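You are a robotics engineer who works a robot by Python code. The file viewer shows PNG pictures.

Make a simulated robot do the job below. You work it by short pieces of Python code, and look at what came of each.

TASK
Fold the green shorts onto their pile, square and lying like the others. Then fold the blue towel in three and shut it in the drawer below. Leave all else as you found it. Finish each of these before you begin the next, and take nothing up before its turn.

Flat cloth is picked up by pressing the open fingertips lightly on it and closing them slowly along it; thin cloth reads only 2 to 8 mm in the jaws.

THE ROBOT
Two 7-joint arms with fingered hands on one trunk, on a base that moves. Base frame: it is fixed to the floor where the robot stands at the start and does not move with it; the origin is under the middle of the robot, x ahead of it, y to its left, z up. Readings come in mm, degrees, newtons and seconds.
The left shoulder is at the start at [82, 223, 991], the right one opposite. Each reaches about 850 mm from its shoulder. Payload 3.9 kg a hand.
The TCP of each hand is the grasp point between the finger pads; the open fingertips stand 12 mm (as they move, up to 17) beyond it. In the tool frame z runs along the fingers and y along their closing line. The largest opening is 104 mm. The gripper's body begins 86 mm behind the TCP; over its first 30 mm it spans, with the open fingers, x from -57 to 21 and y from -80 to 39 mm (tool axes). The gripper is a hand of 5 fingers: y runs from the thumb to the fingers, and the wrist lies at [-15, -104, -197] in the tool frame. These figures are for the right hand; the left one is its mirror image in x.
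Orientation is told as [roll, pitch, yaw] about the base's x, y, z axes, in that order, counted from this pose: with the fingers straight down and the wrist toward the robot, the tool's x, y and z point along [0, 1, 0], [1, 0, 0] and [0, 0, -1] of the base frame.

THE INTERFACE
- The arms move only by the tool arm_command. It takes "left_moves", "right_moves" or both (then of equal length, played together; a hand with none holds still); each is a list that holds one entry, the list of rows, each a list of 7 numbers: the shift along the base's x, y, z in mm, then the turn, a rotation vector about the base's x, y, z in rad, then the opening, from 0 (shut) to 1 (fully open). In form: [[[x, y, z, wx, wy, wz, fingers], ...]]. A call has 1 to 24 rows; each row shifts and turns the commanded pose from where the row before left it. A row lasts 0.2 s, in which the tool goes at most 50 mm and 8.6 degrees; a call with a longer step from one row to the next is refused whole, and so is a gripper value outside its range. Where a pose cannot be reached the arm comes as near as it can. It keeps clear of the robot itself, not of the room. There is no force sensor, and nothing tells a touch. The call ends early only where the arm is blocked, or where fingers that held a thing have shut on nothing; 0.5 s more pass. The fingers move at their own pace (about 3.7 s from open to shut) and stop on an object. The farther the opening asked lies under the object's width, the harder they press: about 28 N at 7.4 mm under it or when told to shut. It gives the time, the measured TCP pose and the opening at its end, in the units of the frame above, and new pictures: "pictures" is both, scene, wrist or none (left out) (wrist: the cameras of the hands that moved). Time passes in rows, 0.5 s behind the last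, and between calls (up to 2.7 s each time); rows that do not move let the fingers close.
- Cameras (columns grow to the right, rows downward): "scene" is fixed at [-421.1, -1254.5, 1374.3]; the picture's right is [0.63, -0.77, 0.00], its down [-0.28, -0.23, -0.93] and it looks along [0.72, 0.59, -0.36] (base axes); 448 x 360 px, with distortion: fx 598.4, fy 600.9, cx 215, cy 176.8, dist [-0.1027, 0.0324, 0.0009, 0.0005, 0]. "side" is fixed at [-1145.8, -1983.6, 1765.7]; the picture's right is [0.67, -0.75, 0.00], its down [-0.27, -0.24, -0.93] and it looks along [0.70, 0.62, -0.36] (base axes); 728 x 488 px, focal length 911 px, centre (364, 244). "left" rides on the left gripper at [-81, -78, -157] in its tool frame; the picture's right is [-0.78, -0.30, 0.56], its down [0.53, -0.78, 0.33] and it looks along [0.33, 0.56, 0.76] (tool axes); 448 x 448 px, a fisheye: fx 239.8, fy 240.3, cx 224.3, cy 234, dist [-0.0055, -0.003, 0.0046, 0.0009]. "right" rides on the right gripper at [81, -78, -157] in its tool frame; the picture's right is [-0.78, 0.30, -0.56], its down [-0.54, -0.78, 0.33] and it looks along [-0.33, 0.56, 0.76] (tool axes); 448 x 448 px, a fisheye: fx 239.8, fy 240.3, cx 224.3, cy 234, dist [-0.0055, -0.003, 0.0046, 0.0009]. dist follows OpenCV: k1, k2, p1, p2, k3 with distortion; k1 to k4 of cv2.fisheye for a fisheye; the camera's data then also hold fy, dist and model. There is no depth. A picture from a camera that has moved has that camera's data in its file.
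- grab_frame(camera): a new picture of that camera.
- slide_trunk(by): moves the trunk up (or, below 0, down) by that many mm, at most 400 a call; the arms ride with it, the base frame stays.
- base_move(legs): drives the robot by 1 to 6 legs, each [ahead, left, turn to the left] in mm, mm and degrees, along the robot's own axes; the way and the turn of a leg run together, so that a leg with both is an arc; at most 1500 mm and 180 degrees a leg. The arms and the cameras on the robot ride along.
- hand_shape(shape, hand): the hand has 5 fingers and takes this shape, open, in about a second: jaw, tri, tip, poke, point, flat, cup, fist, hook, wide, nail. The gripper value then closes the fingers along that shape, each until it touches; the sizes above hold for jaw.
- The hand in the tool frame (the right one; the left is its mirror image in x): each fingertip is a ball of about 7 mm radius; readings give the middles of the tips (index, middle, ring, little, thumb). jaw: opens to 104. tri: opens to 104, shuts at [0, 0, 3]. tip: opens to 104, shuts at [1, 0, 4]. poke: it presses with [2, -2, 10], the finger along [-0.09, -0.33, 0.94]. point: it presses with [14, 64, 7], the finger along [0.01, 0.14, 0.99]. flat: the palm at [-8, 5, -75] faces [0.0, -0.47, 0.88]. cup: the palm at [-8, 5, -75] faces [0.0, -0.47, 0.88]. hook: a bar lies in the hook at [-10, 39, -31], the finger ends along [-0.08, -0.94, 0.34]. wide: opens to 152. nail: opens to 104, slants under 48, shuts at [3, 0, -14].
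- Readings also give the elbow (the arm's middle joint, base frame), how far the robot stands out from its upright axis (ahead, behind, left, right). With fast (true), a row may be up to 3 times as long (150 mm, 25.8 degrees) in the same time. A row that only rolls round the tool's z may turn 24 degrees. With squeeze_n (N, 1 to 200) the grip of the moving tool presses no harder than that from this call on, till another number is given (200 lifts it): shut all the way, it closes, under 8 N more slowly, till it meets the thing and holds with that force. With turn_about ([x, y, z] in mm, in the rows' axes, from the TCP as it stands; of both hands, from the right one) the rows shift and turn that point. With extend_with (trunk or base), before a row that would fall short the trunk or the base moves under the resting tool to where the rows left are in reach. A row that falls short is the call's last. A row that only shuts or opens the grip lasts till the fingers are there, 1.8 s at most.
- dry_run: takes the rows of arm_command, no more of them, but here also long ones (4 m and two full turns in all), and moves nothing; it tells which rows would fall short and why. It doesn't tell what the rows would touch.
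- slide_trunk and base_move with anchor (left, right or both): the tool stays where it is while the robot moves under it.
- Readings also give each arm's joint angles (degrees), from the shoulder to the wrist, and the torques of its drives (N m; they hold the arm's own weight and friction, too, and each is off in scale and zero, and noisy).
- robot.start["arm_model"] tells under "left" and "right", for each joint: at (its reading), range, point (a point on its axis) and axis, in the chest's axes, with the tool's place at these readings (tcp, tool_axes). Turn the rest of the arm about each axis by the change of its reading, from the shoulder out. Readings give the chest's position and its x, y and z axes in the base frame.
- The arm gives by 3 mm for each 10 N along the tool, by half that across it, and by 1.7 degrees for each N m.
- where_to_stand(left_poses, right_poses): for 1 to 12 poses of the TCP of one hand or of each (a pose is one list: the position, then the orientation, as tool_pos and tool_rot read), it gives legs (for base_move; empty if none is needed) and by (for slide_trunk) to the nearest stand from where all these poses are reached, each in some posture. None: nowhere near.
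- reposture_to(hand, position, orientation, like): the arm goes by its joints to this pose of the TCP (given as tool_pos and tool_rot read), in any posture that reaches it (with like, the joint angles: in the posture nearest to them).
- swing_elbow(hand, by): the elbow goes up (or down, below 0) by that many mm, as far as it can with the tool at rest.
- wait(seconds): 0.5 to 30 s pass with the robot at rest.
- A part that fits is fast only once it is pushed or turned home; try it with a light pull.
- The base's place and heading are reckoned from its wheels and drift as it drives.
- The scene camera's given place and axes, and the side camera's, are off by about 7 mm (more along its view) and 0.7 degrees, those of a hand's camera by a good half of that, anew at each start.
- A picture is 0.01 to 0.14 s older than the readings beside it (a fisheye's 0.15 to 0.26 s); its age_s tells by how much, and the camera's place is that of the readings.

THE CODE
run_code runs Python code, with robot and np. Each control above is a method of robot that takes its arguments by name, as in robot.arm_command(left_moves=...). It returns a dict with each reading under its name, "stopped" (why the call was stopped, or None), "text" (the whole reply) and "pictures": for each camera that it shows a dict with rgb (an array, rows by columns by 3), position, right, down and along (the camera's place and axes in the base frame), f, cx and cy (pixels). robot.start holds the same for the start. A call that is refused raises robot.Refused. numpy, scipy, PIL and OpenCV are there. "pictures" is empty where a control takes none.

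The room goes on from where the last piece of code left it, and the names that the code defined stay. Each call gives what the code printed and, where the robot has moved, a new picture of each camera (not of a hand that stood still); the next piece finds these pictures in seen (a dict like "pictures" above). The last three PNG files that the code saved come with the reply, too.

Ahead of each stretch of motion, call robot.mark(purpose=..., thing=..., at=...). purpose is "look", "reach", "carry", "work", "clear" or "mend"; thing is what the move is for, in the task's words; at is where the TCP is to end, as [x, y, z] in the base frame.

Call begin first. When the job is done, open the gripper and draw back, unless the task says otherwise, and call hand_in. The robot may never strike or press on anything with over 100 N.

Request:
begin()

```text
The code runs in /workdir/runs/start0.
time_s: 0.0
left_tool_pos: [530.3, -65.1, 979.8]
left_tool_rot: [0.0, 0.1, 0.0]
left_opening: 103.7
left_shape: jaw
left_fingertips: [[-6.4, 58.2, 3.1], [11.1, 59.2, 4.3], [28.2, 59.7, 0.5], [42.9, 56.8, -18.4], [0.0, -59.2, 1.8]]
left_joint angles: [125.0, 7.2, -80.0, 89.6, 73.5, -97.4, 80.0]
left_joint torques: [15.1, 1.02, 6.64, -1.38, -0.62, 0.19, 0.06]
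left_elbow: [387.0, 245.0, 1109.0]
right_tool_pos: [399.0, -453.9, 799.1]
right_tool_rot: [0.1, 0.0, 0.0]
right_opening: 103.7
right_shape: jaw
right_fingertips: [[6.0, 57.6, 3.2], [-11.0, 59.3, 4.1], [-28.6, 58.6, -0.3], [-43.2, 56.9, -18.9], [-0.1, -58.3, 2.6]]
right_joint angles: [13.7, 139.6, -40.3, 125.9, 19.4, 1.1, 106.1]
right_joint torques: [4.16, 8.35, 4.19, -2.47, 0.05, -0.25, -0.02]
right_elbow: [100.0, -445.0, 1232.0]
trunk travel left (down, up): [-124.0, 268.0]
robot x, y, heading: [-2.2, -1.8, -0.2]
stands out: [610.0, 440.0, 300.0, 530.0]
chest position: [44.7, -2.0, 1000.2]
chest axes: [[0.9675, 0.0005, -0.2528], [0.0, 1.0, 0.002], [0.2528, -0.0019, 0.9675]]
at 0 s; pictures: scene, right, left, side
```

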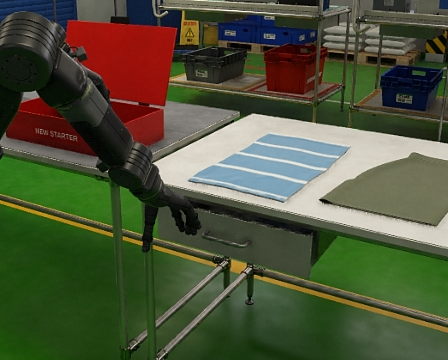

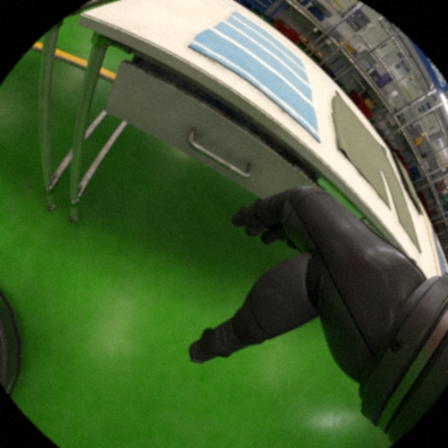

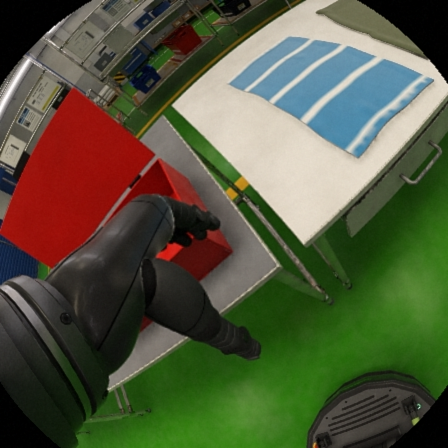

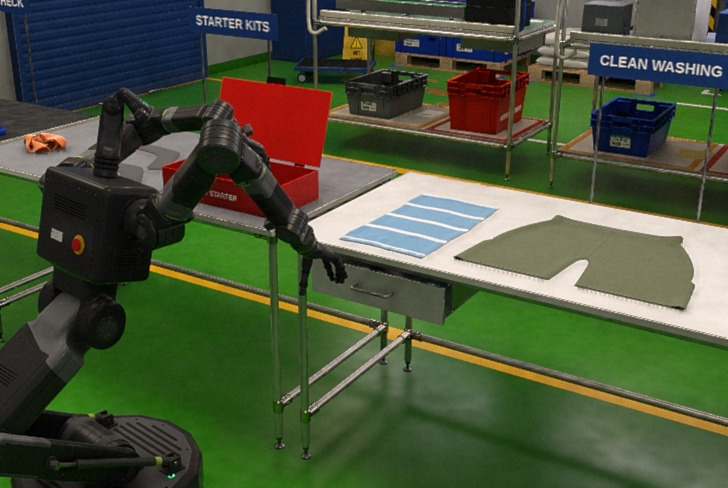

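```python
import cv2, json
from PIL import Image
S=robot.start
print(S.keys())
for k,v in S['pictures'].items():
    print(k,{a:(b if a!='rgb' else b.shape) for a,b in v.items()})
print(S['arm_model'])
def save(p,name,sc=2,crop=None):
    im=p['rgb'] if isinstance(p,dict) else p
    if crop: im=im[crop[1]:crop[3],crop[0]:crop[2]]
    im=cv2.resize(im,None,fx=sc,fy=sc,interpolation=cv2.INTER_CUBIC)
    Image.fromarray(im).save(name)
save(S['pictures']['side'],'side.png',3,(280,150,728,400))
save(S['pictures']['right'],'r.png',3)
save(S['pictures']['scene'],'sc.png',3)
```

```text
dict_keys(['stopped', 'text', 'time_s', 'left_tool_pos', 'left_tool_rot', 'left_opening', 'left_shape', 'left_fingertips', 'left_joint angles', 'left_joint torques', 'left_elbow', 'right_tool_pos', 'right_tool_rot', 'right_opening', 'right_shape', 'right_fingertips', 'right_joint angles', 'right_joint torques', 'right_elbow', 'trunk travel left (down, up)', 'robot x, y, heading', 'stands out', 'chest position', 'chest axes', 'pictures', 'arm_model'])
scene {'position': array([ -421.1, -1254.5,  1374.3]), 'right': array([ 0.634 , -0.7733,  0.    ]), 'down': array([-0.2822, -0.2314, -0.931 ]), 'along': array([ 0.72  ,  0.5903, -0.365 ]), 'f': 598.4, 'cx': 215.0, 'cy': 176.8, 'fy': 600.9, 'dist': array([-0.1027,  0.0324,  0.0009,  0.0005,  0.    ]), 'model': 'radial', 'age_s': 0.109, 'rgb': (360, 448, 3)}
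right {'position': array([ 321.9, -372.6,  956.3]), 'right': array([ 0.2977, -0.776 ,  0.556 ]), 'down': array([-0.7765, -0.5356, -0.3318]), 'along': array([ 0.5553, -0.333 , -0.7621]), 'f': 239.8, 'cx': 224.3, 'cy': 234.0, 'fy': 240.3, 'dist': array([-0.0055, -0.003 ,  0.0046,  0.0009]), 'model': 'fisheye', 'age_s': 0.184, 'rgb': (448, 448, 3)}
left {'position': array([ 452.6, -146.3, 1137.5]), 'right': array([-0.2965, -0.7773, -0.5549]), 'down': array([-0.7786,  0.5333, -0.3309]), 'along': array([ 0.5531,  0.3338, -0.7633]), 'f': 239.8, 'cx': 224.3, 'cy': 234.0, 'fy': 240.3, 'dist': array([-0.0055, -0.003 ,  0.0046,  0.0009]), 'model': 'fisheye', 'age_s': 0.187, 'rgb': (448, 448, 3)}
side {'position': array([-1145.8, -1983.6,  1765.7]), 'right': array([ 0.6662, -0.7457,  0.    ]), 'down': array([-0.268 , -0.2394, -0.9332]), 'along': array([ 0.6959,  0.6217, -0.3594]), 'f': 910.6, 'cx': 364.0, 'cy': 244.0, 'age_s': 0.069, 'rgb': (488, 728, 3)}
{'left': {'at': [125.02, 7.24, -79.96, 89.65, 73.47, -97.38, 79.97], 'range': [[-66.0, 170.0], [-23.0, 147.0], [-147.0, 147.0], [2.0, 144.0], [-164.0, 164.0], [-115.0, 115.0], [-172.0, 172.0]], 'point': [[38.1, 155.5, 0.0], [38.1, 225.0, -0.2], [117.9, 237.5, 55.9], [304.0, 247.0, 191.1], [320.8, 155.3, 223.7], [321.9, -45.4, 268.8], [365.1, -45.5, 234.6]], 'axis': [[-0.0005, -1.0, 0.0019], [-0.5753, 0.0019, 0.8179], [-0.8114, -0.1267, -0.5705], [0.5844, -0.1748, -0.7924], [-0.0058, 0.9756, -0.2194], [-0.6117, -0.177, -0.7711], [-0.7838, 0.0034, 0.621]], 'slides': [False, False, False, False, False, False, False], 'tcp': [472.8, -61.2, 104.3], 'tool_axes': [[0.0008, 1.0, -0.0044], [0.9677, 0.0003, 0.2522], [0.2522, -0.0045, -0.9677]]}, 'right': {'at': [13.69, 139.55, -40.26, 125.88, 19.39, 1.08, 106.09], 'range': [[-66.0, 170.0],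 [-23.0, 147.0], [-147.0, 147.0], [2.0, 144.0], [-164.0, 164.0], [-115.0, 115.0], [-172.0, 172.0]], 'point': [[37.9, -151.6, 0.6], [37.9, -221.1, 0.7], [20.0, -284.7, 73.5], [-4.8, -443.0, 238.7], [78.3, -461.1, 188.6], [240.3, -465.2, 62.0], [283.5, -465.3, 27.9]], 'axis': [[-0.0005, -1.0, 0.0019], [-0.9711, 0.0, -0.2385], [-0.1818, -0.6472, 0.7403], [0.5098, 0.5817, 0.6338], [0.7879, -0.0199, -0.6155], [0.5955, 0.2788, 0.7534], [0.7848, -0.0018, -0.6197]], 'slides': [False, False, False, False, False, False, False], 'tcp': [391.4, -450.7, -102.3], 'tool_axes': [[0.0003, 1.0, -0.0025], [0.9672, 0.0003, 0.2538], [0.2538, -0.0025, -0.9672]]}}
at 0 s; pictures: side.png, r.png, sc.png
```

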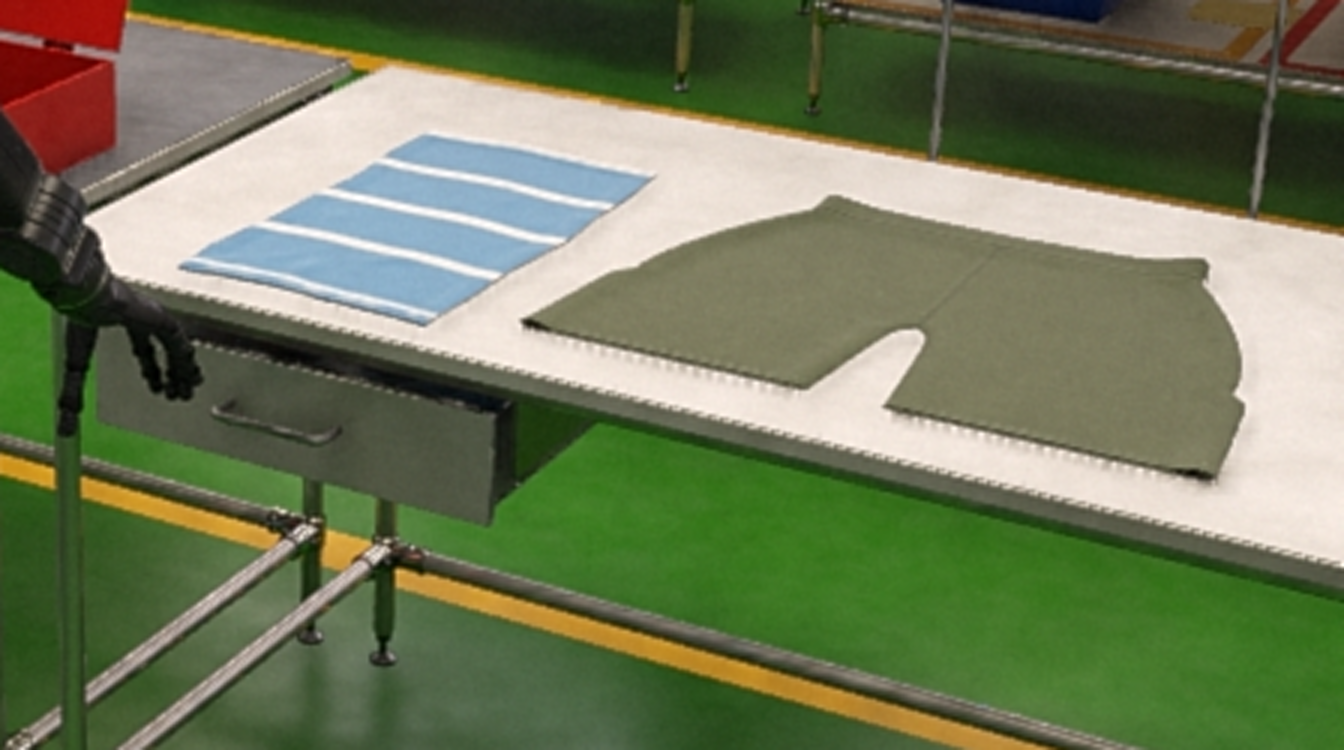

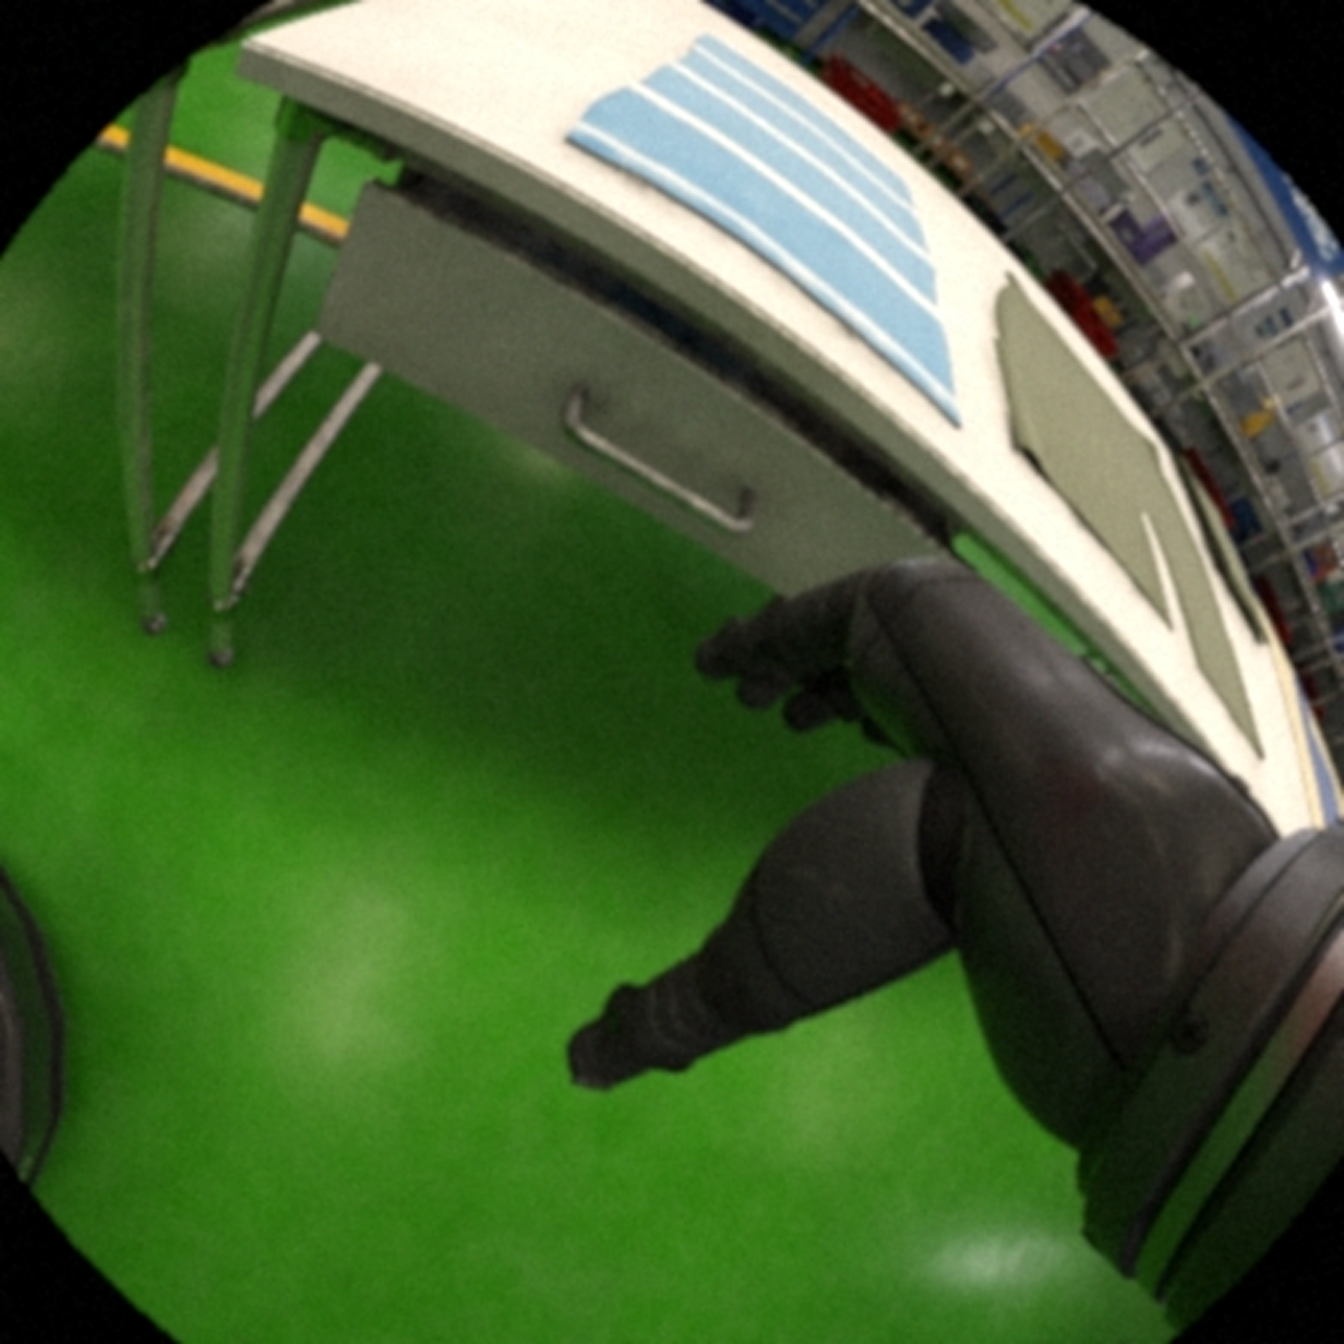

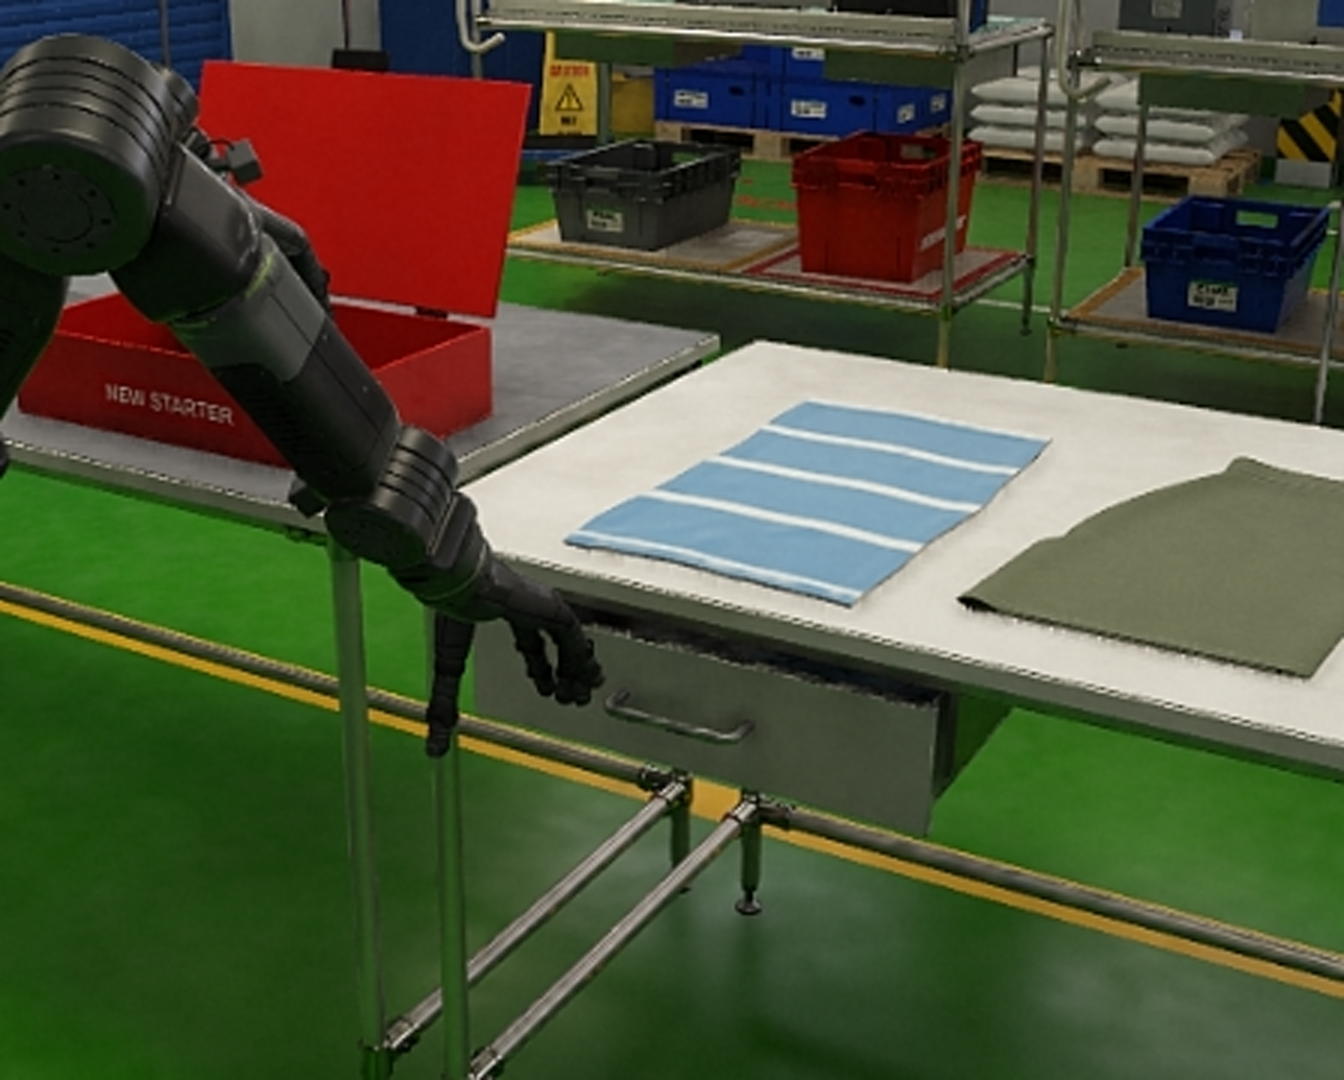

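```python
def Kof(p): return np.array([[p['f'],0,p['cx']],[0,p.get('fy',p['f']),p['cy']],[0,0,1.]])
def Rof(p):
    R=np.array([p['right'],p['down'],p['along']],float)
    u,s,vt=np.linalg.svd(R); return u@vt
def ray(p,uv):
    uv=np.array(uv,float).reshape(-1,2)
    K=Kof(p); m=p.get('model')
    if m=='fisheye':
        x=(uv[:,0]-K[0,2])/K[0,0]; y=(uv[:,1]-K[1,2])/K[1,1]
        td=np.hypot(x,y); t=td.copy(); k=p['dist']
        for _ in range(20):
            t=td/(1+k[0]*t**2+k[1]*t**4+k[2]*t**6+k[3]*t**8)
        s=np.sin(t)/np.maximum(td,1e-9)
        d=np.stack([x*s,y*s,np.cos(t)],1)
    else:
        if m=='radial':
            n=cv2.undistortPoints(uv.reshape(-1,1,2),K,np.array(p['dist'])).reshape(-1,2)
        else:
            n=np.stack([(uv[:,0]-K[0,2])/K[0,0],(uv[:,1]-K[1,2])/K[1,1]],1)
        d=np.c_[n,np.ones(len(n))]; d/=np.linalg.norm(d,axis=1)[:,None]
    return d@Rof(p)
def proj(p,X):
    X=np.array(X,float).reshape(-1,3)
    c=(X-p['position'])@Rof(p).T; K=Kof(p); m=p.get('model')
    if m=='fisheye':
        r=np.hypot(c[:,0],c[:,1]); t=np.arctan2(r,c[:,2]); k=p['dist']
        td=t*(1+k[0]*t**2+k[1]*t**4+k[2]*t**6+k[3]*t**8)
        x=c[:,0]/np.maximum(r,1e-9)*td; y=c[:,1]/np.maximum(r,1e-9)*td
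    else:
        x=c[:,0]/c[:,2]; y=c[:,1]/c[:,2]
        if m=='radial':
            k1,k2,p1,p2,k3=p['dist']; r2=x*x+y*y; f=1+k1*r2+k2*r2**2+k3*r2**3
            x,y=x*f+2*p1*x*y+p2*(r2+2*x*x), y*f+p1*(r2+2*y*y)+2*p2*x*y
    return np.stack([K[0,0]*x+K[0,2],K[1,1]*y+K[1,2]],1)
def onz(p,uv,z):
    d=ray(p,uv); t=(z-p['position'][2])/d[:,2]
    return p['position']+d*t[:,None]
def tri(obs):
    A=np.zeros((3,3)); b=np.zeros(3)
    for p,uv in obs:
        d=ray(p,uv)[0]; M=np.eye(3)-np.outer(d,d); A+=M; b+=M@p['position']
    X=np.linalg.solve(A,b)
    return X,[np.round(proj(p,X)[0]-np.array(uv),1) for p,uv in obs]
def up(u,v,sc=3,o=(0,0)): return ((u+.5)/sc-.5+o[0],(v+.5)/sc-.5+o[1])
P0=S['pictures']
np.set_printoptions(precision=1,suppress=True,linewidth=160)
save(P0['left'],'l.png',3)
so=(280,150)
pts={'tNL':dict(side=up(180,267,3,so),scene=up(565,541),right=up(567,137)),
'tNR':dict(side=up(425,324,3,so),scene=up(851,605),right=up(961,424),left=(433,80)),
'tFL':dict(side=up(424,134,3,so),scene=up(808,401),right=up(706,34),left=(229,84)),
'tFR':dict(side=up(656,176,3,so),scene=up(1052,439),right=up(908,185),left=(290,37)),
'sNL':dict(side=up(523,321,3,so),scene=up(958,599),right=up(1017,447)),
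'hL':dict(side=up(215,413,3,so),scene=up(610,707),right=up(572,422)),
'hR':dict(side=up(322,441,3,so),scene=up(732,739),right=up(738,527)),
'tabNL':dict(right=up(243,43),left=(305,245)),
'tabFL':dict(side=up(390,67,3,so),scene=up(758,340),left=(172,104)),
}
pts['tNL']['left']=(359,157)
for k,v in pts.items():
    print(k,*tri([(P0[c],uv) for c,uv in v.items()]))
```

```text
tNL [ 665.4 -272.5  809.4] [array([0.7, 4.4]), array([ 0.1, -6.2]), array([-3.7,  1.1]), array([ 1.2, -1. ])]
tNR [ 712.8 -539.1  807.5] [array([0.5, 4.4]), array([ 0.2, -7. ]), array([-4.7,  0.6]), array([ 2. , -1.5])]
tFL [1146.3 -195.   808. ] [array([0.7, 5.3]), array([-0.8, -5.6]), array([-2.6,  0.4]), array([ 0.3, -2.4])]
tFR [1197.  -467.3  807.4] [array([-0.1,  5.5]), array([-0.2, -5.3]), array([-3.3, -0. ]), array([ 0.4, -3.4])]
sNL [ 768.2 -607.   811.8] [array([-0.6,  4.5]), array([ 0.7, -6.7]), array([-1. ,  1.4])]
hL [ 609.  -370.7  703. ] [array([0.9, 3.9]), array([-0. , -6.9]), array([-2.6,  3.5])]
hR [ 632.5 -482.1  699. ] [array([0.2, 4.1]), array([ 0.3, -6.5]), array([-1.4,  2.2])]
tabNL [ 596.2 -118.9  805.2] [array([-2.5,  0.4]), array([ 0.4, -2.4])]
tabFL [1343.8   14.7  798.1] [array([0.5, 5.5]), array([-0.5, -4.9]), array([-0.4, -0.2])]
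at 0 s; pictures: l.png
```

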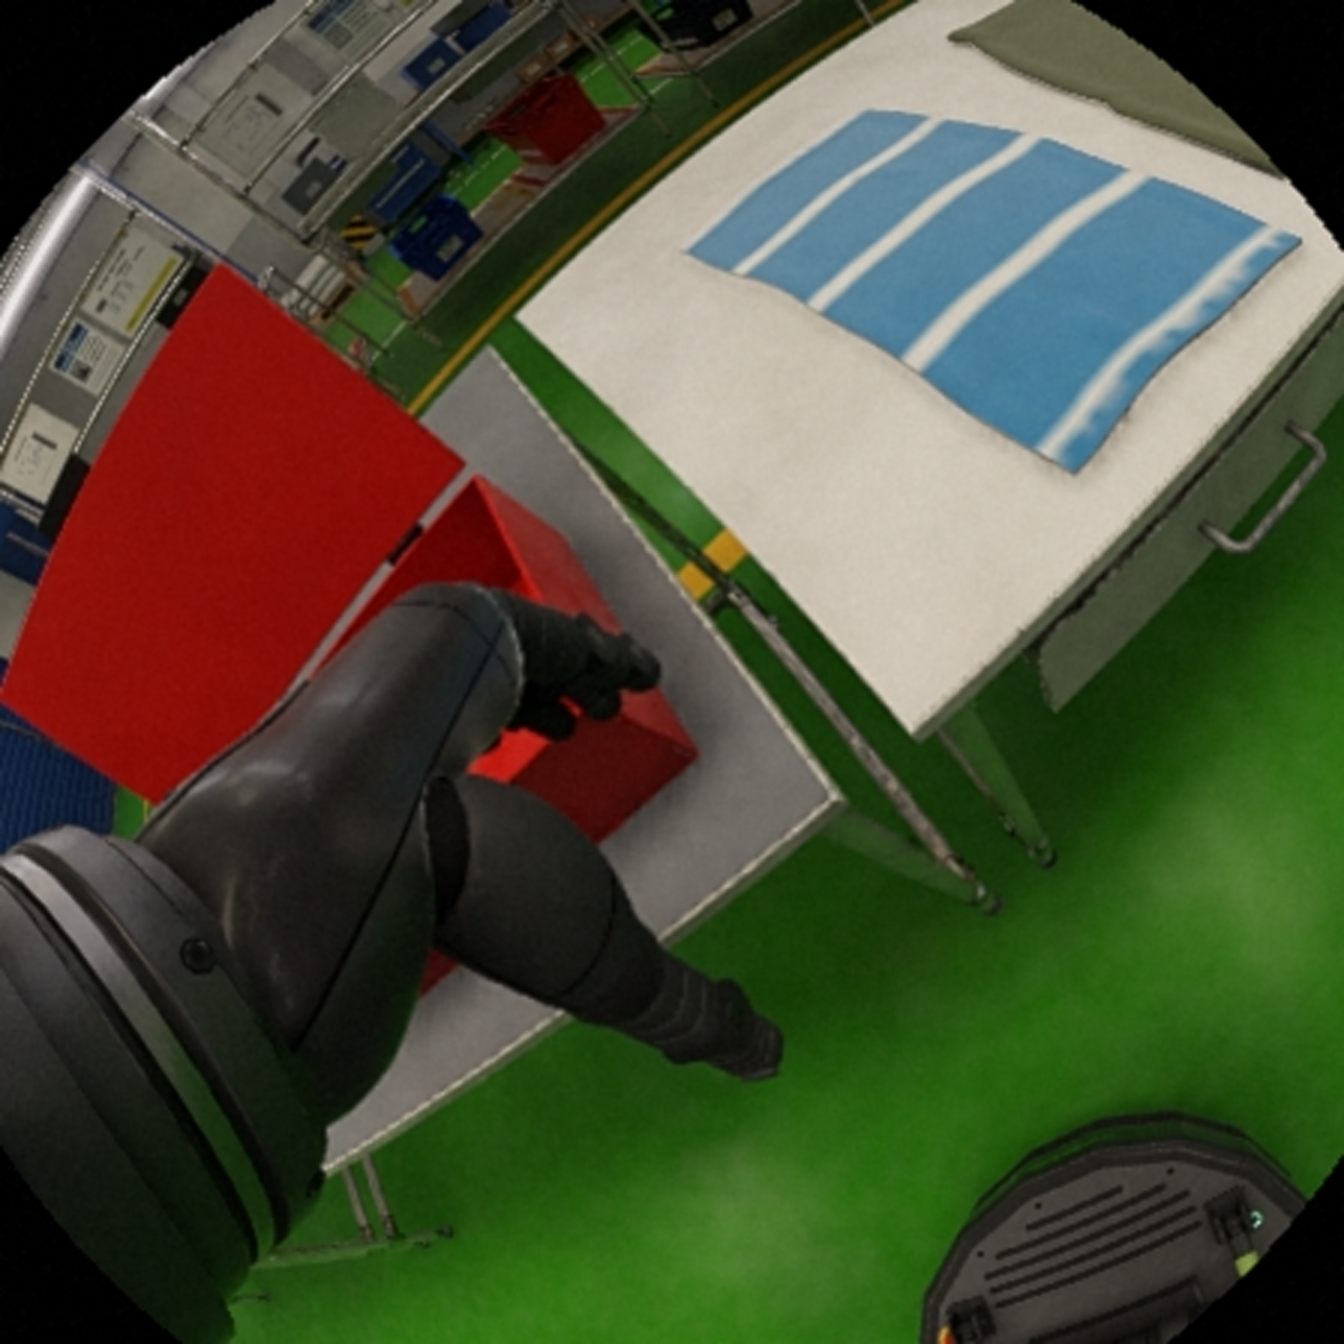

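```python
from scipy.optimize import least_squares
from scipy.spatial.transform import Rotation as Rot
pts['tNL']['left']=up(1075,473); pts['tNR']['left']=up(1302,241); pts['tFL']['left']=up(686,251); pts['tFR']['left']=up(866,110)
pts['tabNL']['left']=up(917,739); pts['tabFL']['left']=up(516,318)
pts['hL']['left']=up(1238,547); pts['hR']['left']=up(1319,448)
pts['sFL']=dict(side=up(833,195,3,so),scene=up(1241,457),left=up(948,38),right=up(1008,271))
pts['dBL']=dict(side=up(97,420,3,so),right=up(320,338),left=up(1056,712))
pts['dBR']=dict(side=up(490,526,3,so),scene=up(928,837))
pts['sCrL']=dict(side=up(808,388,3,so),scene=up(1312,678),right=up(1172,630))
pts['sNR']=dict(side=up(1215,478,3,so),right=up(1262,757))
pts['foot1']=dict(side=(306,456),right=up(221,657),left=up(1043,855))
pts['foot2']=dict(side=(280,446),right=up(153,623),left=up(988,903))
pts['footfar']=dict(side=up(383,657,3,so),scene=up(749,908))
pts['grayFR']=dict(side=up(350,62,3,so),scene=up(719,337),left=up(490,346))
def adj(p,d):
    q=dict(p); R=Rof(p)@Rot.from_rotvec(d[3:]).as_matrix().T
    q['position']=p['position']+d[:3]; q['right'],q['down'],q['along']=R; return q
names=list(pts); cams=['side','scene','left','right']
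X0=np.array([tri([(P0[c],uv) for c,uv in pts[k].items()])[0] for k in names])
def res(x):
    r=[]; C={}
    for i,c in enumerate(cams):
        d=x[6*i:6*i+6]; C[c]=adj(P0[c],d); s=1 if i<2 else .55
        r+=list(d[:3]/(5*s))+list(d[3:]/np.radians(.5*s))
    X=x[24:].reshape(-1,3)
    for k,Xi in zip(names,X):
        for c,uv in pts[k].items(): r+=list((proj(C[c],Xi)[0]-uv)/.7)
    return np.array(r)
o=least_squares(res,np.r_[np.zeros(24),X0.ravel()],loss='soft_l1')
D0={c:o.x[6*i:6*i+6] for i,c in enumerate(cams)}
C0={c:adj(P0[c],D0[c]) for c in cams}
for c in cams: print(c,D0[c][:3],np.degrees(D0[c][3:]))
for k in names: print(k,*tri([(C0[c],uv) for c,uv in pts[k].items()]))
```

```text
side [ 0.1  1.4 -0.3] [-0.4  0.2 -0.1]
scene [ 2.1 -2.3  3.7] [-0.  -0.5  0. ]
left [ 0.2 -0.3  2.1] [-0.1 -0.2 -0.3]
right [-0.8  0.5 -5.9] [0.3 0.1 0.2]
tNL [ 671.8 -272.7  804.2] [array([-0.1, -0.2]), array([-0.1, -0.1]), array([0.3, 0.7]), array([-0.3,  0. ])]
tNR [ 716.4 -542.8  804.4] [array([-0. , -0.2]), array([ 0. , -0.3]), array([-0.5,  0.7]), array([-0.1, -0.2])]
tFL [1157.6 -194.5  804.5] [array([ 0.4, -0.1]), array([-0.5, -0.1]), array([0.1, 0.3]), array([-0. ,  0.1])]
tFR [1208.7 -468.4  804.6] [array([-0.1,  0.1]), array([0.2, 0.4]), array([-0.9, -0.5]), array([ 0.2, -0.9])]
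sNL [ 778.8 -607.4  805.2] [array([-0.6,  0.1]), array([0.7, 0.4]), array([ 0.3, -0.5])]
hL [ 620.7 -368.   693.6] [array([ 0.6, -0.3]), array([-0.1, -0.3]), array([0.1, 0.4]), array([-0.1,  1. ])]
hR [ 642.  -481.9  691.5] [array([-0.1, -0.1]), array([0.1, 0.2]), array([ 1.2, -0.3]), array([-0.2,  0.8])]
tabNL [ 596.8 -117.7  800.5] [array([-0.5,  0.1]), array([ 0.1, -0.5])]
tabFL [1354.9   15.3  795. ] [array([0., 0.]), array([-0.1,  0.3]), array([-0.2, -0.3])]
sFL [1274.2 -645.3  808. ] [array([-0.1,  0.1]), array([-0.2,  0.2]), array([-0.3, -0.7]), array([-0.4,  0.3])]
dBL [ 624.4 -203.2  633.6] [array([0.4, 0.3]), array([-0.9, -0.7]), array([ 0.4, -0.3])]
dBR [ 700.1 -637.7  632.5] [array([-0.1,  0.1]), array([ 0.1, -0.1])]
sCrL [ 827.5 -883.8  802.4] [array([-0.1,  0.1]), array([ 0.1, -0.2]), array([-0., -0.])]
sNR [  886.8 -1229.2   805. ] [array([ 0. , -0.2]), array([-0.1,  0.1])]
foot1 [ 649.5 -135.4   -2.6] [array([0.6, 0.1]), array([ 0.1, -0.6]), array([0.2, 0.7])]
foot2 [631.  -24.7  -3.7] [array([-0.3,  0.1]), array([ 0.4, -0.2]), array([0.1, 0.2])]
footfar [1292.7  -43.3   25.9] [array([-0.2,  0.1]), array([ 0.2, -0.1])]
grayFR [1335.7   62.1  796.2] [array([ 0.2, -0. ]), array([-0.2, -0.1]), array([0.1, 0. ])]
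at 0 s; pictures: none, as the robot has not moved
```

```python
# table frame: a = depth direction, b = along the edge to the left
e=onz(C0['side'],[up(130,278,3,so),up(700,413,3,so),up(1340,567,3,so)],800); print(e)
dd=e[-1]-np.array([596.8,-117.7,800]); print(np.degrees(np.arctan2(dd[0],-dd[1])))
TH=np.radians(10.0)
def setT(th):
    global TH,EA,EB
    TH=th; EA=np.array([np.cos(th),np.sin(th),0]); EB=np.array([-np.sin(th),np.cos(th),0])
setT(TH)
def T2W(a,b,z): return EA*a+EB*b+np.array([0,0,z])
def W2T(X):
    X=np.array(X,float); return np.stack([X@EA,X@EB,X[...,2]],-1)
def ortho(p,z,ar,br,s=1.0,name=None,grid=50):
    # picture: up = +a, left = +b
    A=np.arange(ar[1],ar[0],-1/s); B=np.arange(br[1],br[0],-1/s)
    BB,AA=np.meshgrid(B,A)
    X=AA[...,None]*EA+BB[...,None]*EB+np.array([0,0,z])
    uv=proj(p,X.reshape(-1,3)).reshape(len(A),len(B),2).astype(np.float32)
    im=cv2.remap(p['rgb'],uv[...,0],uv[...,1],cv2.INTER_CUBIC)
    if grid:
        ov=im.copy()
        for a in range(int(np.ceil(ar[0]/grid)*grid),int(ar[1]),grid):
            y=int(round((ar[1]-a)*s)); cv2.line(ov,(0,y),(im.shape[1],y),(255,0,255),1)
        for b in range(int(np.ceil(br[0]/grid)*grid),int(br[1]),grid):
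            x=int(round((br[1]-b)*s)); cv2.line(ov,(x,0),(x,im.shape[0]),(255,0,255),1)
        im=cv2.addWeighted(im,.75,ov,.25,0)
        for a in range(int(np.ceil(ar[0]/grid)*grid),int(ar[1]),grid):
            y=int(round((ar[1]-a)*s)); cv2.putText(im,str(a),(2,y-2),0,.4,(255,0,0),1)
        for b in range(int(np.ceil(br[0]/grid)*grid),int(br[1]),grid*(1 if s>=1 else 2)):
            x=int(round((br[1]-b)*s)); cv2.putText(im,str(b),(x-18,12),0,.36,(255,0,0),1)
    if name: Image.fromarray(im).save(name)
    return im
ortho(C0['side'],803,(500,1400),(-1600,-150),1,'o1.png')
ortho(C0['right'],803,(500,1400),(-2600,-150),.6,'o2.png')
save(P0['right'],'r.png',8,(340,120,448,290))
```

```text
[[  624.6  -250.7   800. ]
 [  723.7  -839.5   800. ]
 [  807.6 -1363.6   800. ]]
9.602615769488777
at 0 s; pictures: o1.png, o2.png, r.png
```

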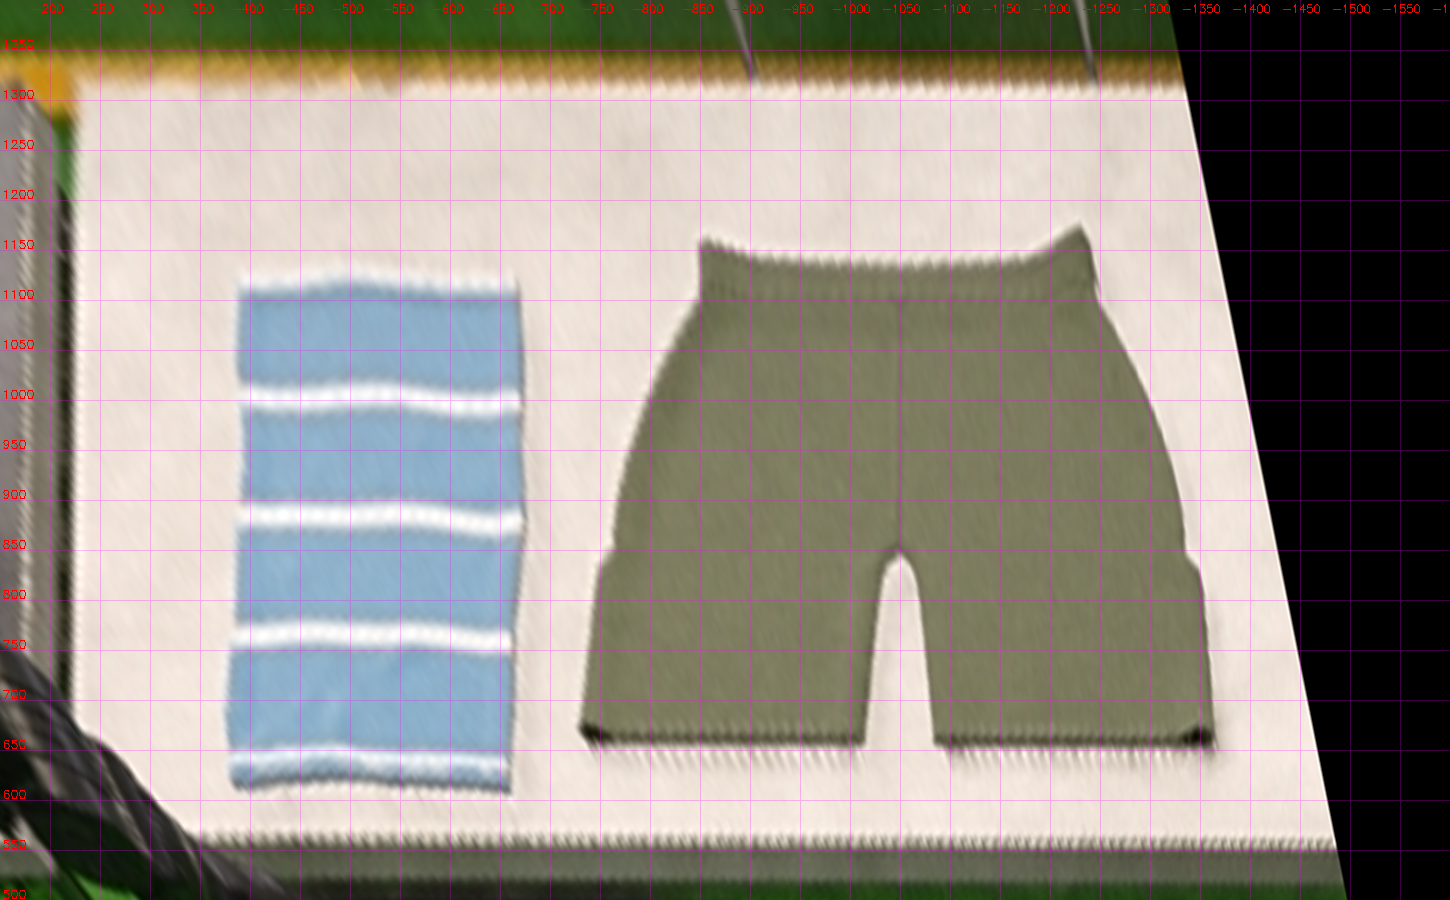

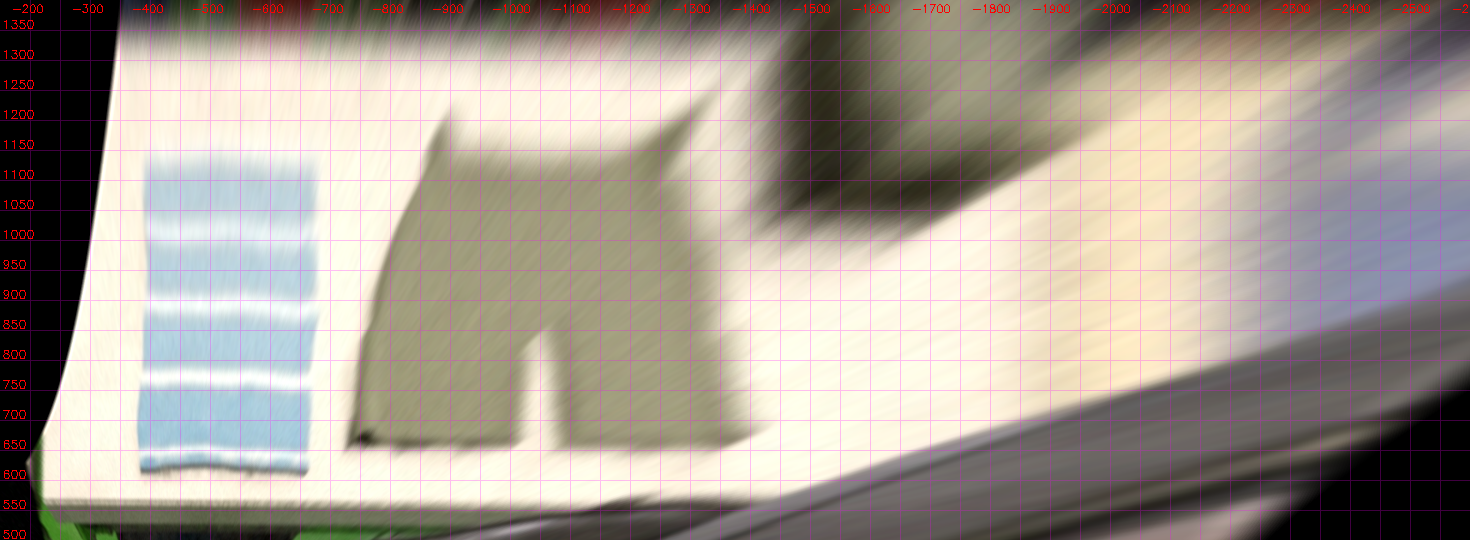

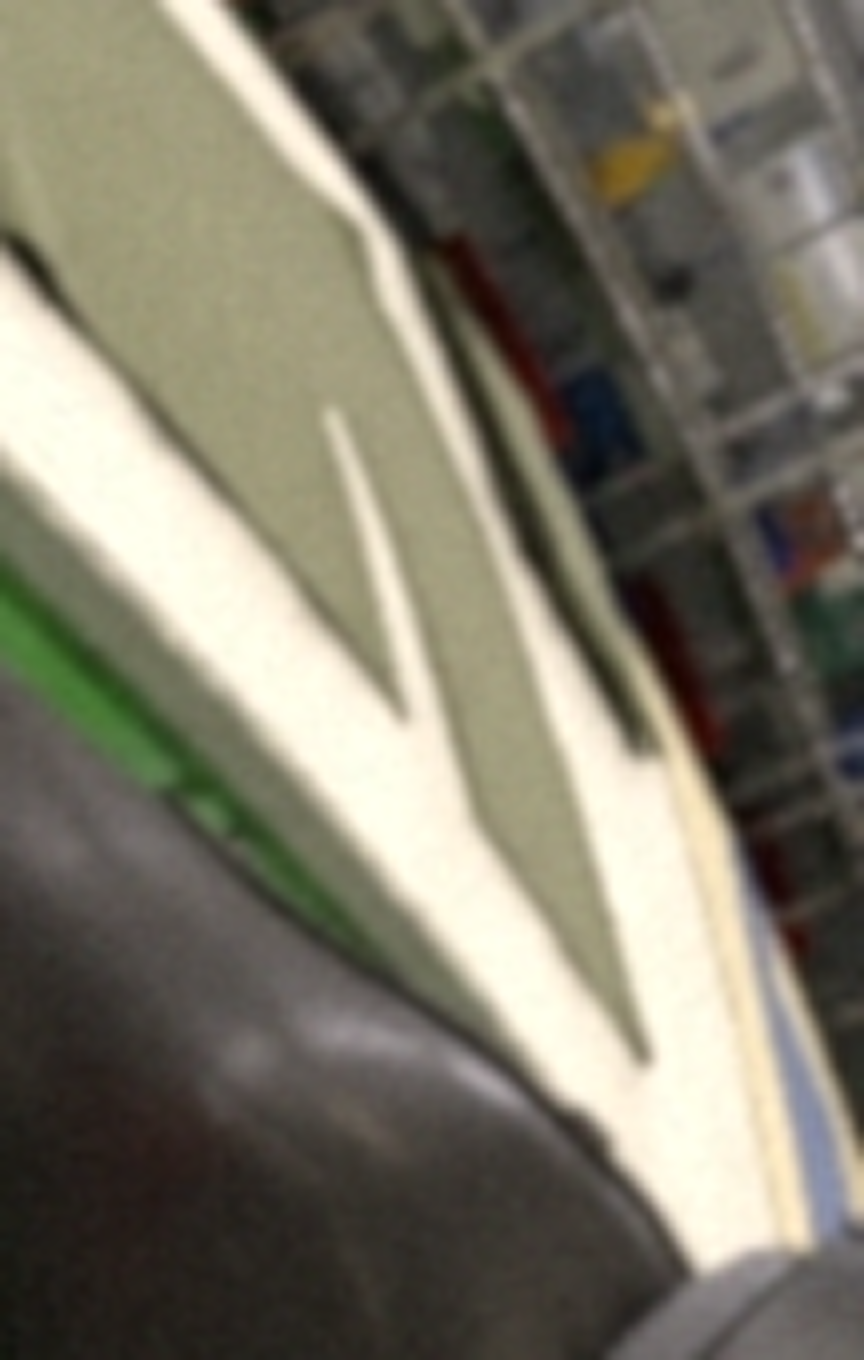

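```python
im=P0['side']['rgb'][60:488,0:360].copy()
im=(255*(im/255.)**0.6).astype(np.uint8)
im=cv2.resize(im,None,fx=3,fy=3,interpolation=cv2.INTER_CUBIC)
def px(X): 
    u=proj(C0['side'],X); return np.c_[(u[:,0]+.5)*3-.5,(u[:,1]-60+.5)*3-.5].round().astype(int)
for x in range(-400,401,100):
    for z in range(200,1301,100):
        u=px([x,-130,z])[0]; cv2.circle(im,tuple(map(int,u)),2,(255,255,0),-1)
        if x==0: cv2.putText(im,str(z),tuple(map(int,u)),0,.45,(255,255,0),1)
for r in (250,300):
    t=np.linspace(0,2*np.pi,60); u=px(np.c_[r*np.cos(t),r*np.sin(t),t*0+250])
    cv2.polylines(im,[u.astype(np.int32)],True,(255,0,255),1)
Image.fromarray(im).save('rob.png')
for x in (700,750,800,850,900,950):
    for yaw in (0,45,90):
        r=robot.where_to_stand(right_poses=[[x,-223,810,0,0,yaw]])
        print(x,yaw,r['text'][:200].replace('\n',' | '))
```

```text
700 0 legs: [] | by: -100.0
700 45 legs: [[75.0, 0.0, 0.0]] | by: 0.0
700 90 legs: [[150.0, 0.0, 0.0]] | by: 0.0
750 0 legs: [[75.0, 0.0, 0.0]] | by: 0.0
750 45 legs: [[75.0, 0.0, 0.0]] | by: -100.0
750 90 legs: [[150.0, -75.0, 0.0]] | by: -100.0
800 0 legs: [[75.0, 0.0, 0.0]] | by: -100.0
800 45 legs: [[150.0, -75.0, 0.0]] | by: 0.0
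800 90 legs: [[225.0, 0.0, 0.0]] | by: -100.0
850 0 legs: [[150.0, 0.0, 0.0]] | by: -100.0
850 45 legs: [[225.0, 0.0, 0.0]] | by: 0.0
850 90 legs: [[300.0, 0.0, 0.0]] | by: 0.0
900 0 legs: [[225.0, 0.0, 0.0]] | by: 0.0
900 45 legs: [[225.0, 0.0, 0.0]] | by: -100.0
900 90 legs: [[300.0, -75.0, 0.0]] | by: -100.0
950 0 legs: [[225.0, 0.0, 0.0]] | by: -100.0
950 45 legs: [[300.0, -75.0, 0.0]] | by: 0.0
950 90 legs: [[300.0, -75.0, 0.0], [0.0, 0.0, 15.0]] | by: -100.0
at 0 s; pictures: scene, side, rob.png
```

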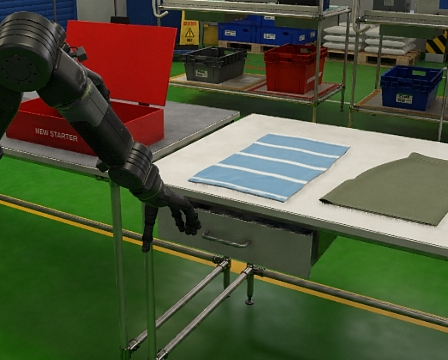

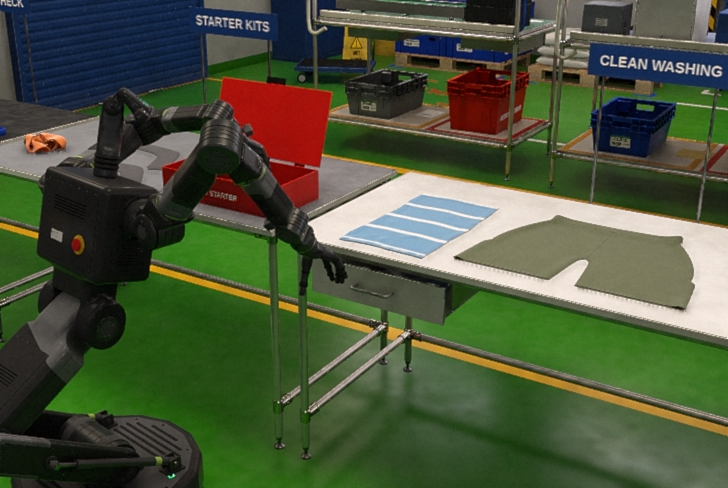

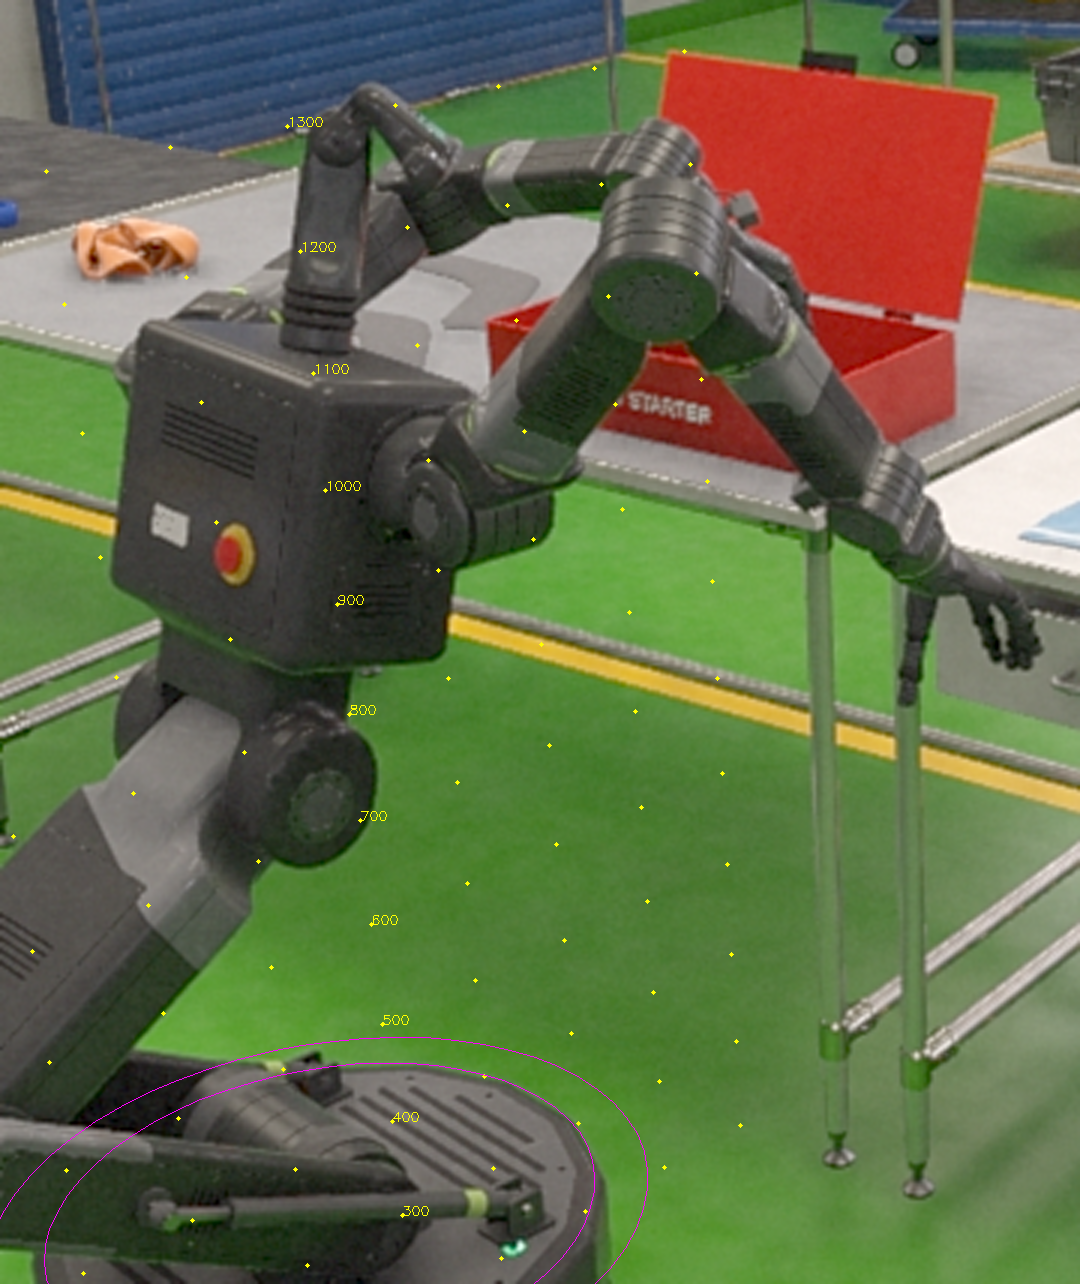

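```python
R0=np.array([[0,1,0],[1,0,0],[0,0,-1.]]).T
def rpy2R(r): return Rot.from_euler('xyz',r,degrees=True).as_matrix()@R0
def R2rpy(R): return Rot.from_matrix(R@R0.T).as_euler('xyz',degrees=True)
last=dict(S); CMD={}
def sync(h=None):
    for k in ([h] if h else ['left','right']):
        g=CMD[k][2] if k in CMD else 1.0
        CMD[k]=[np.array(last[k+'_tool_pos'],float),rpy2R(last[k+'_tool_rot']),g]
sync()
def upd(r):
    for k,v in r.items():
        if k!='pictures': last[k]=v
    return r
def status():
    for h in ('left','right'):
        print(h,'T',W2T(last[h+'_tool_pos']),'cmdT',W2T(CMD[h][0]),'rot',last[h+'_tool_rot'],'open',last[h+'_opening'],'q',last[h+'_joint angles'],'elb',W2T(last[h+'_elbow']))
    b=last['robot x, y, heading']; print('base T',W2T([b[0],b[1],0])[:2],b[2],'chest',W2T(last['chest position']),'trunk',last['trunk travel left (down, up)'],'t',last['time_s'],'stopped',last['stopped'])
def mkrows(h,poses):
    p,R,g=CMD[h]; rows=[]
    for (p2,R2,g2) in poses:
        rows.append([float(x) for x in np.r_[p2-p,Rot.from_matrix(R2@R.T).as_rotvec(),g2]]); p,R=p2,R2
    return rows
def seg(A,B,n,ease=True):
    out=[]; rv=Rot.from_matrix(B[1]@A[1].T).as_rotvec()
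    for i in range(1,n+1):
        t=i/n
        if ease: t=0.5*t+0.5*(3*t*t-2*t**3)
        out.append([A[0]+(B[0]-A[0])*t,Rot.from_rotvec(rv*t).as_matrix()@A[1],A[2]+(B[2]-A[2])*t])
    return out
def nrows(A,B,v=38,w=6.5):
    return max(1,int(np.ceil(max(np.linalg.norm(B[0]-A[0])/v,np.degrees(Rot.from_matrix(B[1]@A[1].T).magnitude())/w))))
def play(left=None,right=None,dry=False,pictures=None,**kw):
    L={'left':left,'right':right}; L={k:v for k,v in L.items() if v}
    n=max(len(v) for v in L.values())
    for k in L: L[k]=list(L[k])+[L[k][-1]]*(n-len(L[k]))
    if dry:
        r=robot.dry_run(**{k+'_moves':[mkrows(k,v)] for k,v in L.items()}); print(r['text']); return r
    for i in range(0,n,24):
        a={k+'_moves':[mkrows(k,v[i:i+24])] for k,v in L.items()}
        if pictures and i+24>=n: a['pictures']=pictures
        r=upd(robot.arm_command(**a,**kw))
        for k,v in L.items(): CMD[k]=list(v[i:i+24][-1])
        if r['stopped']:
            print('STOPPED',r['stopped']); print(r['text']); 
            for k in L: sync(k)
            break
    return r
def leg_to(a,b,head):
    x,y,h=last['robot x, y, heading']; W=T2W(a,b,0); h=np.radians(h); dth=np.radians(head)-h
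    d=np.array([[np.cos(h),np.sin(h)],[-np.sin(h),np.cos(h)]])@(W[:2]-[x,y])
    if abs(dth)>1e-6:
        V=np.array([[np.sin(dth),-(1-np.cos(dth))],[1-np.cos(dth),np.sin(dth)]])/dth; d=np.linalg.solve(V,d)
    return [float(d[0]),float(d[1]),float(np.degrees(dth))]
B=[np.array([560,-420,1070.]),rpy2R([0,0,0]),1.0]
path=seg(CMD['right'],B,nrows(CMD['right'],B))
play(right=path,dry=True)
print(leg_to(340,-1050,9.7))
```

```text
right hand would fall short: row 9 (row 9: joint 2, 7 at its end (1 is at the shoulder); short by 23.0 mm and 1.0 degrees; another posture of the arm reaches the last pose; with extend_with the robot looks for a place from which the rows are in reach)
right fingertips at the last pose, as now bent (base frame): [[617.0, -413.0, 1068.0], [618.0, -430.0, 1068.0], [618.0, -447.0, 1072.0], [616.0, -462.0, 1091.0], [500.0, -419.0, 1069.0]]
[437.53595734990046, -1014.1340769516381, 9.9]
at 0 s; pictures: scene, side
```

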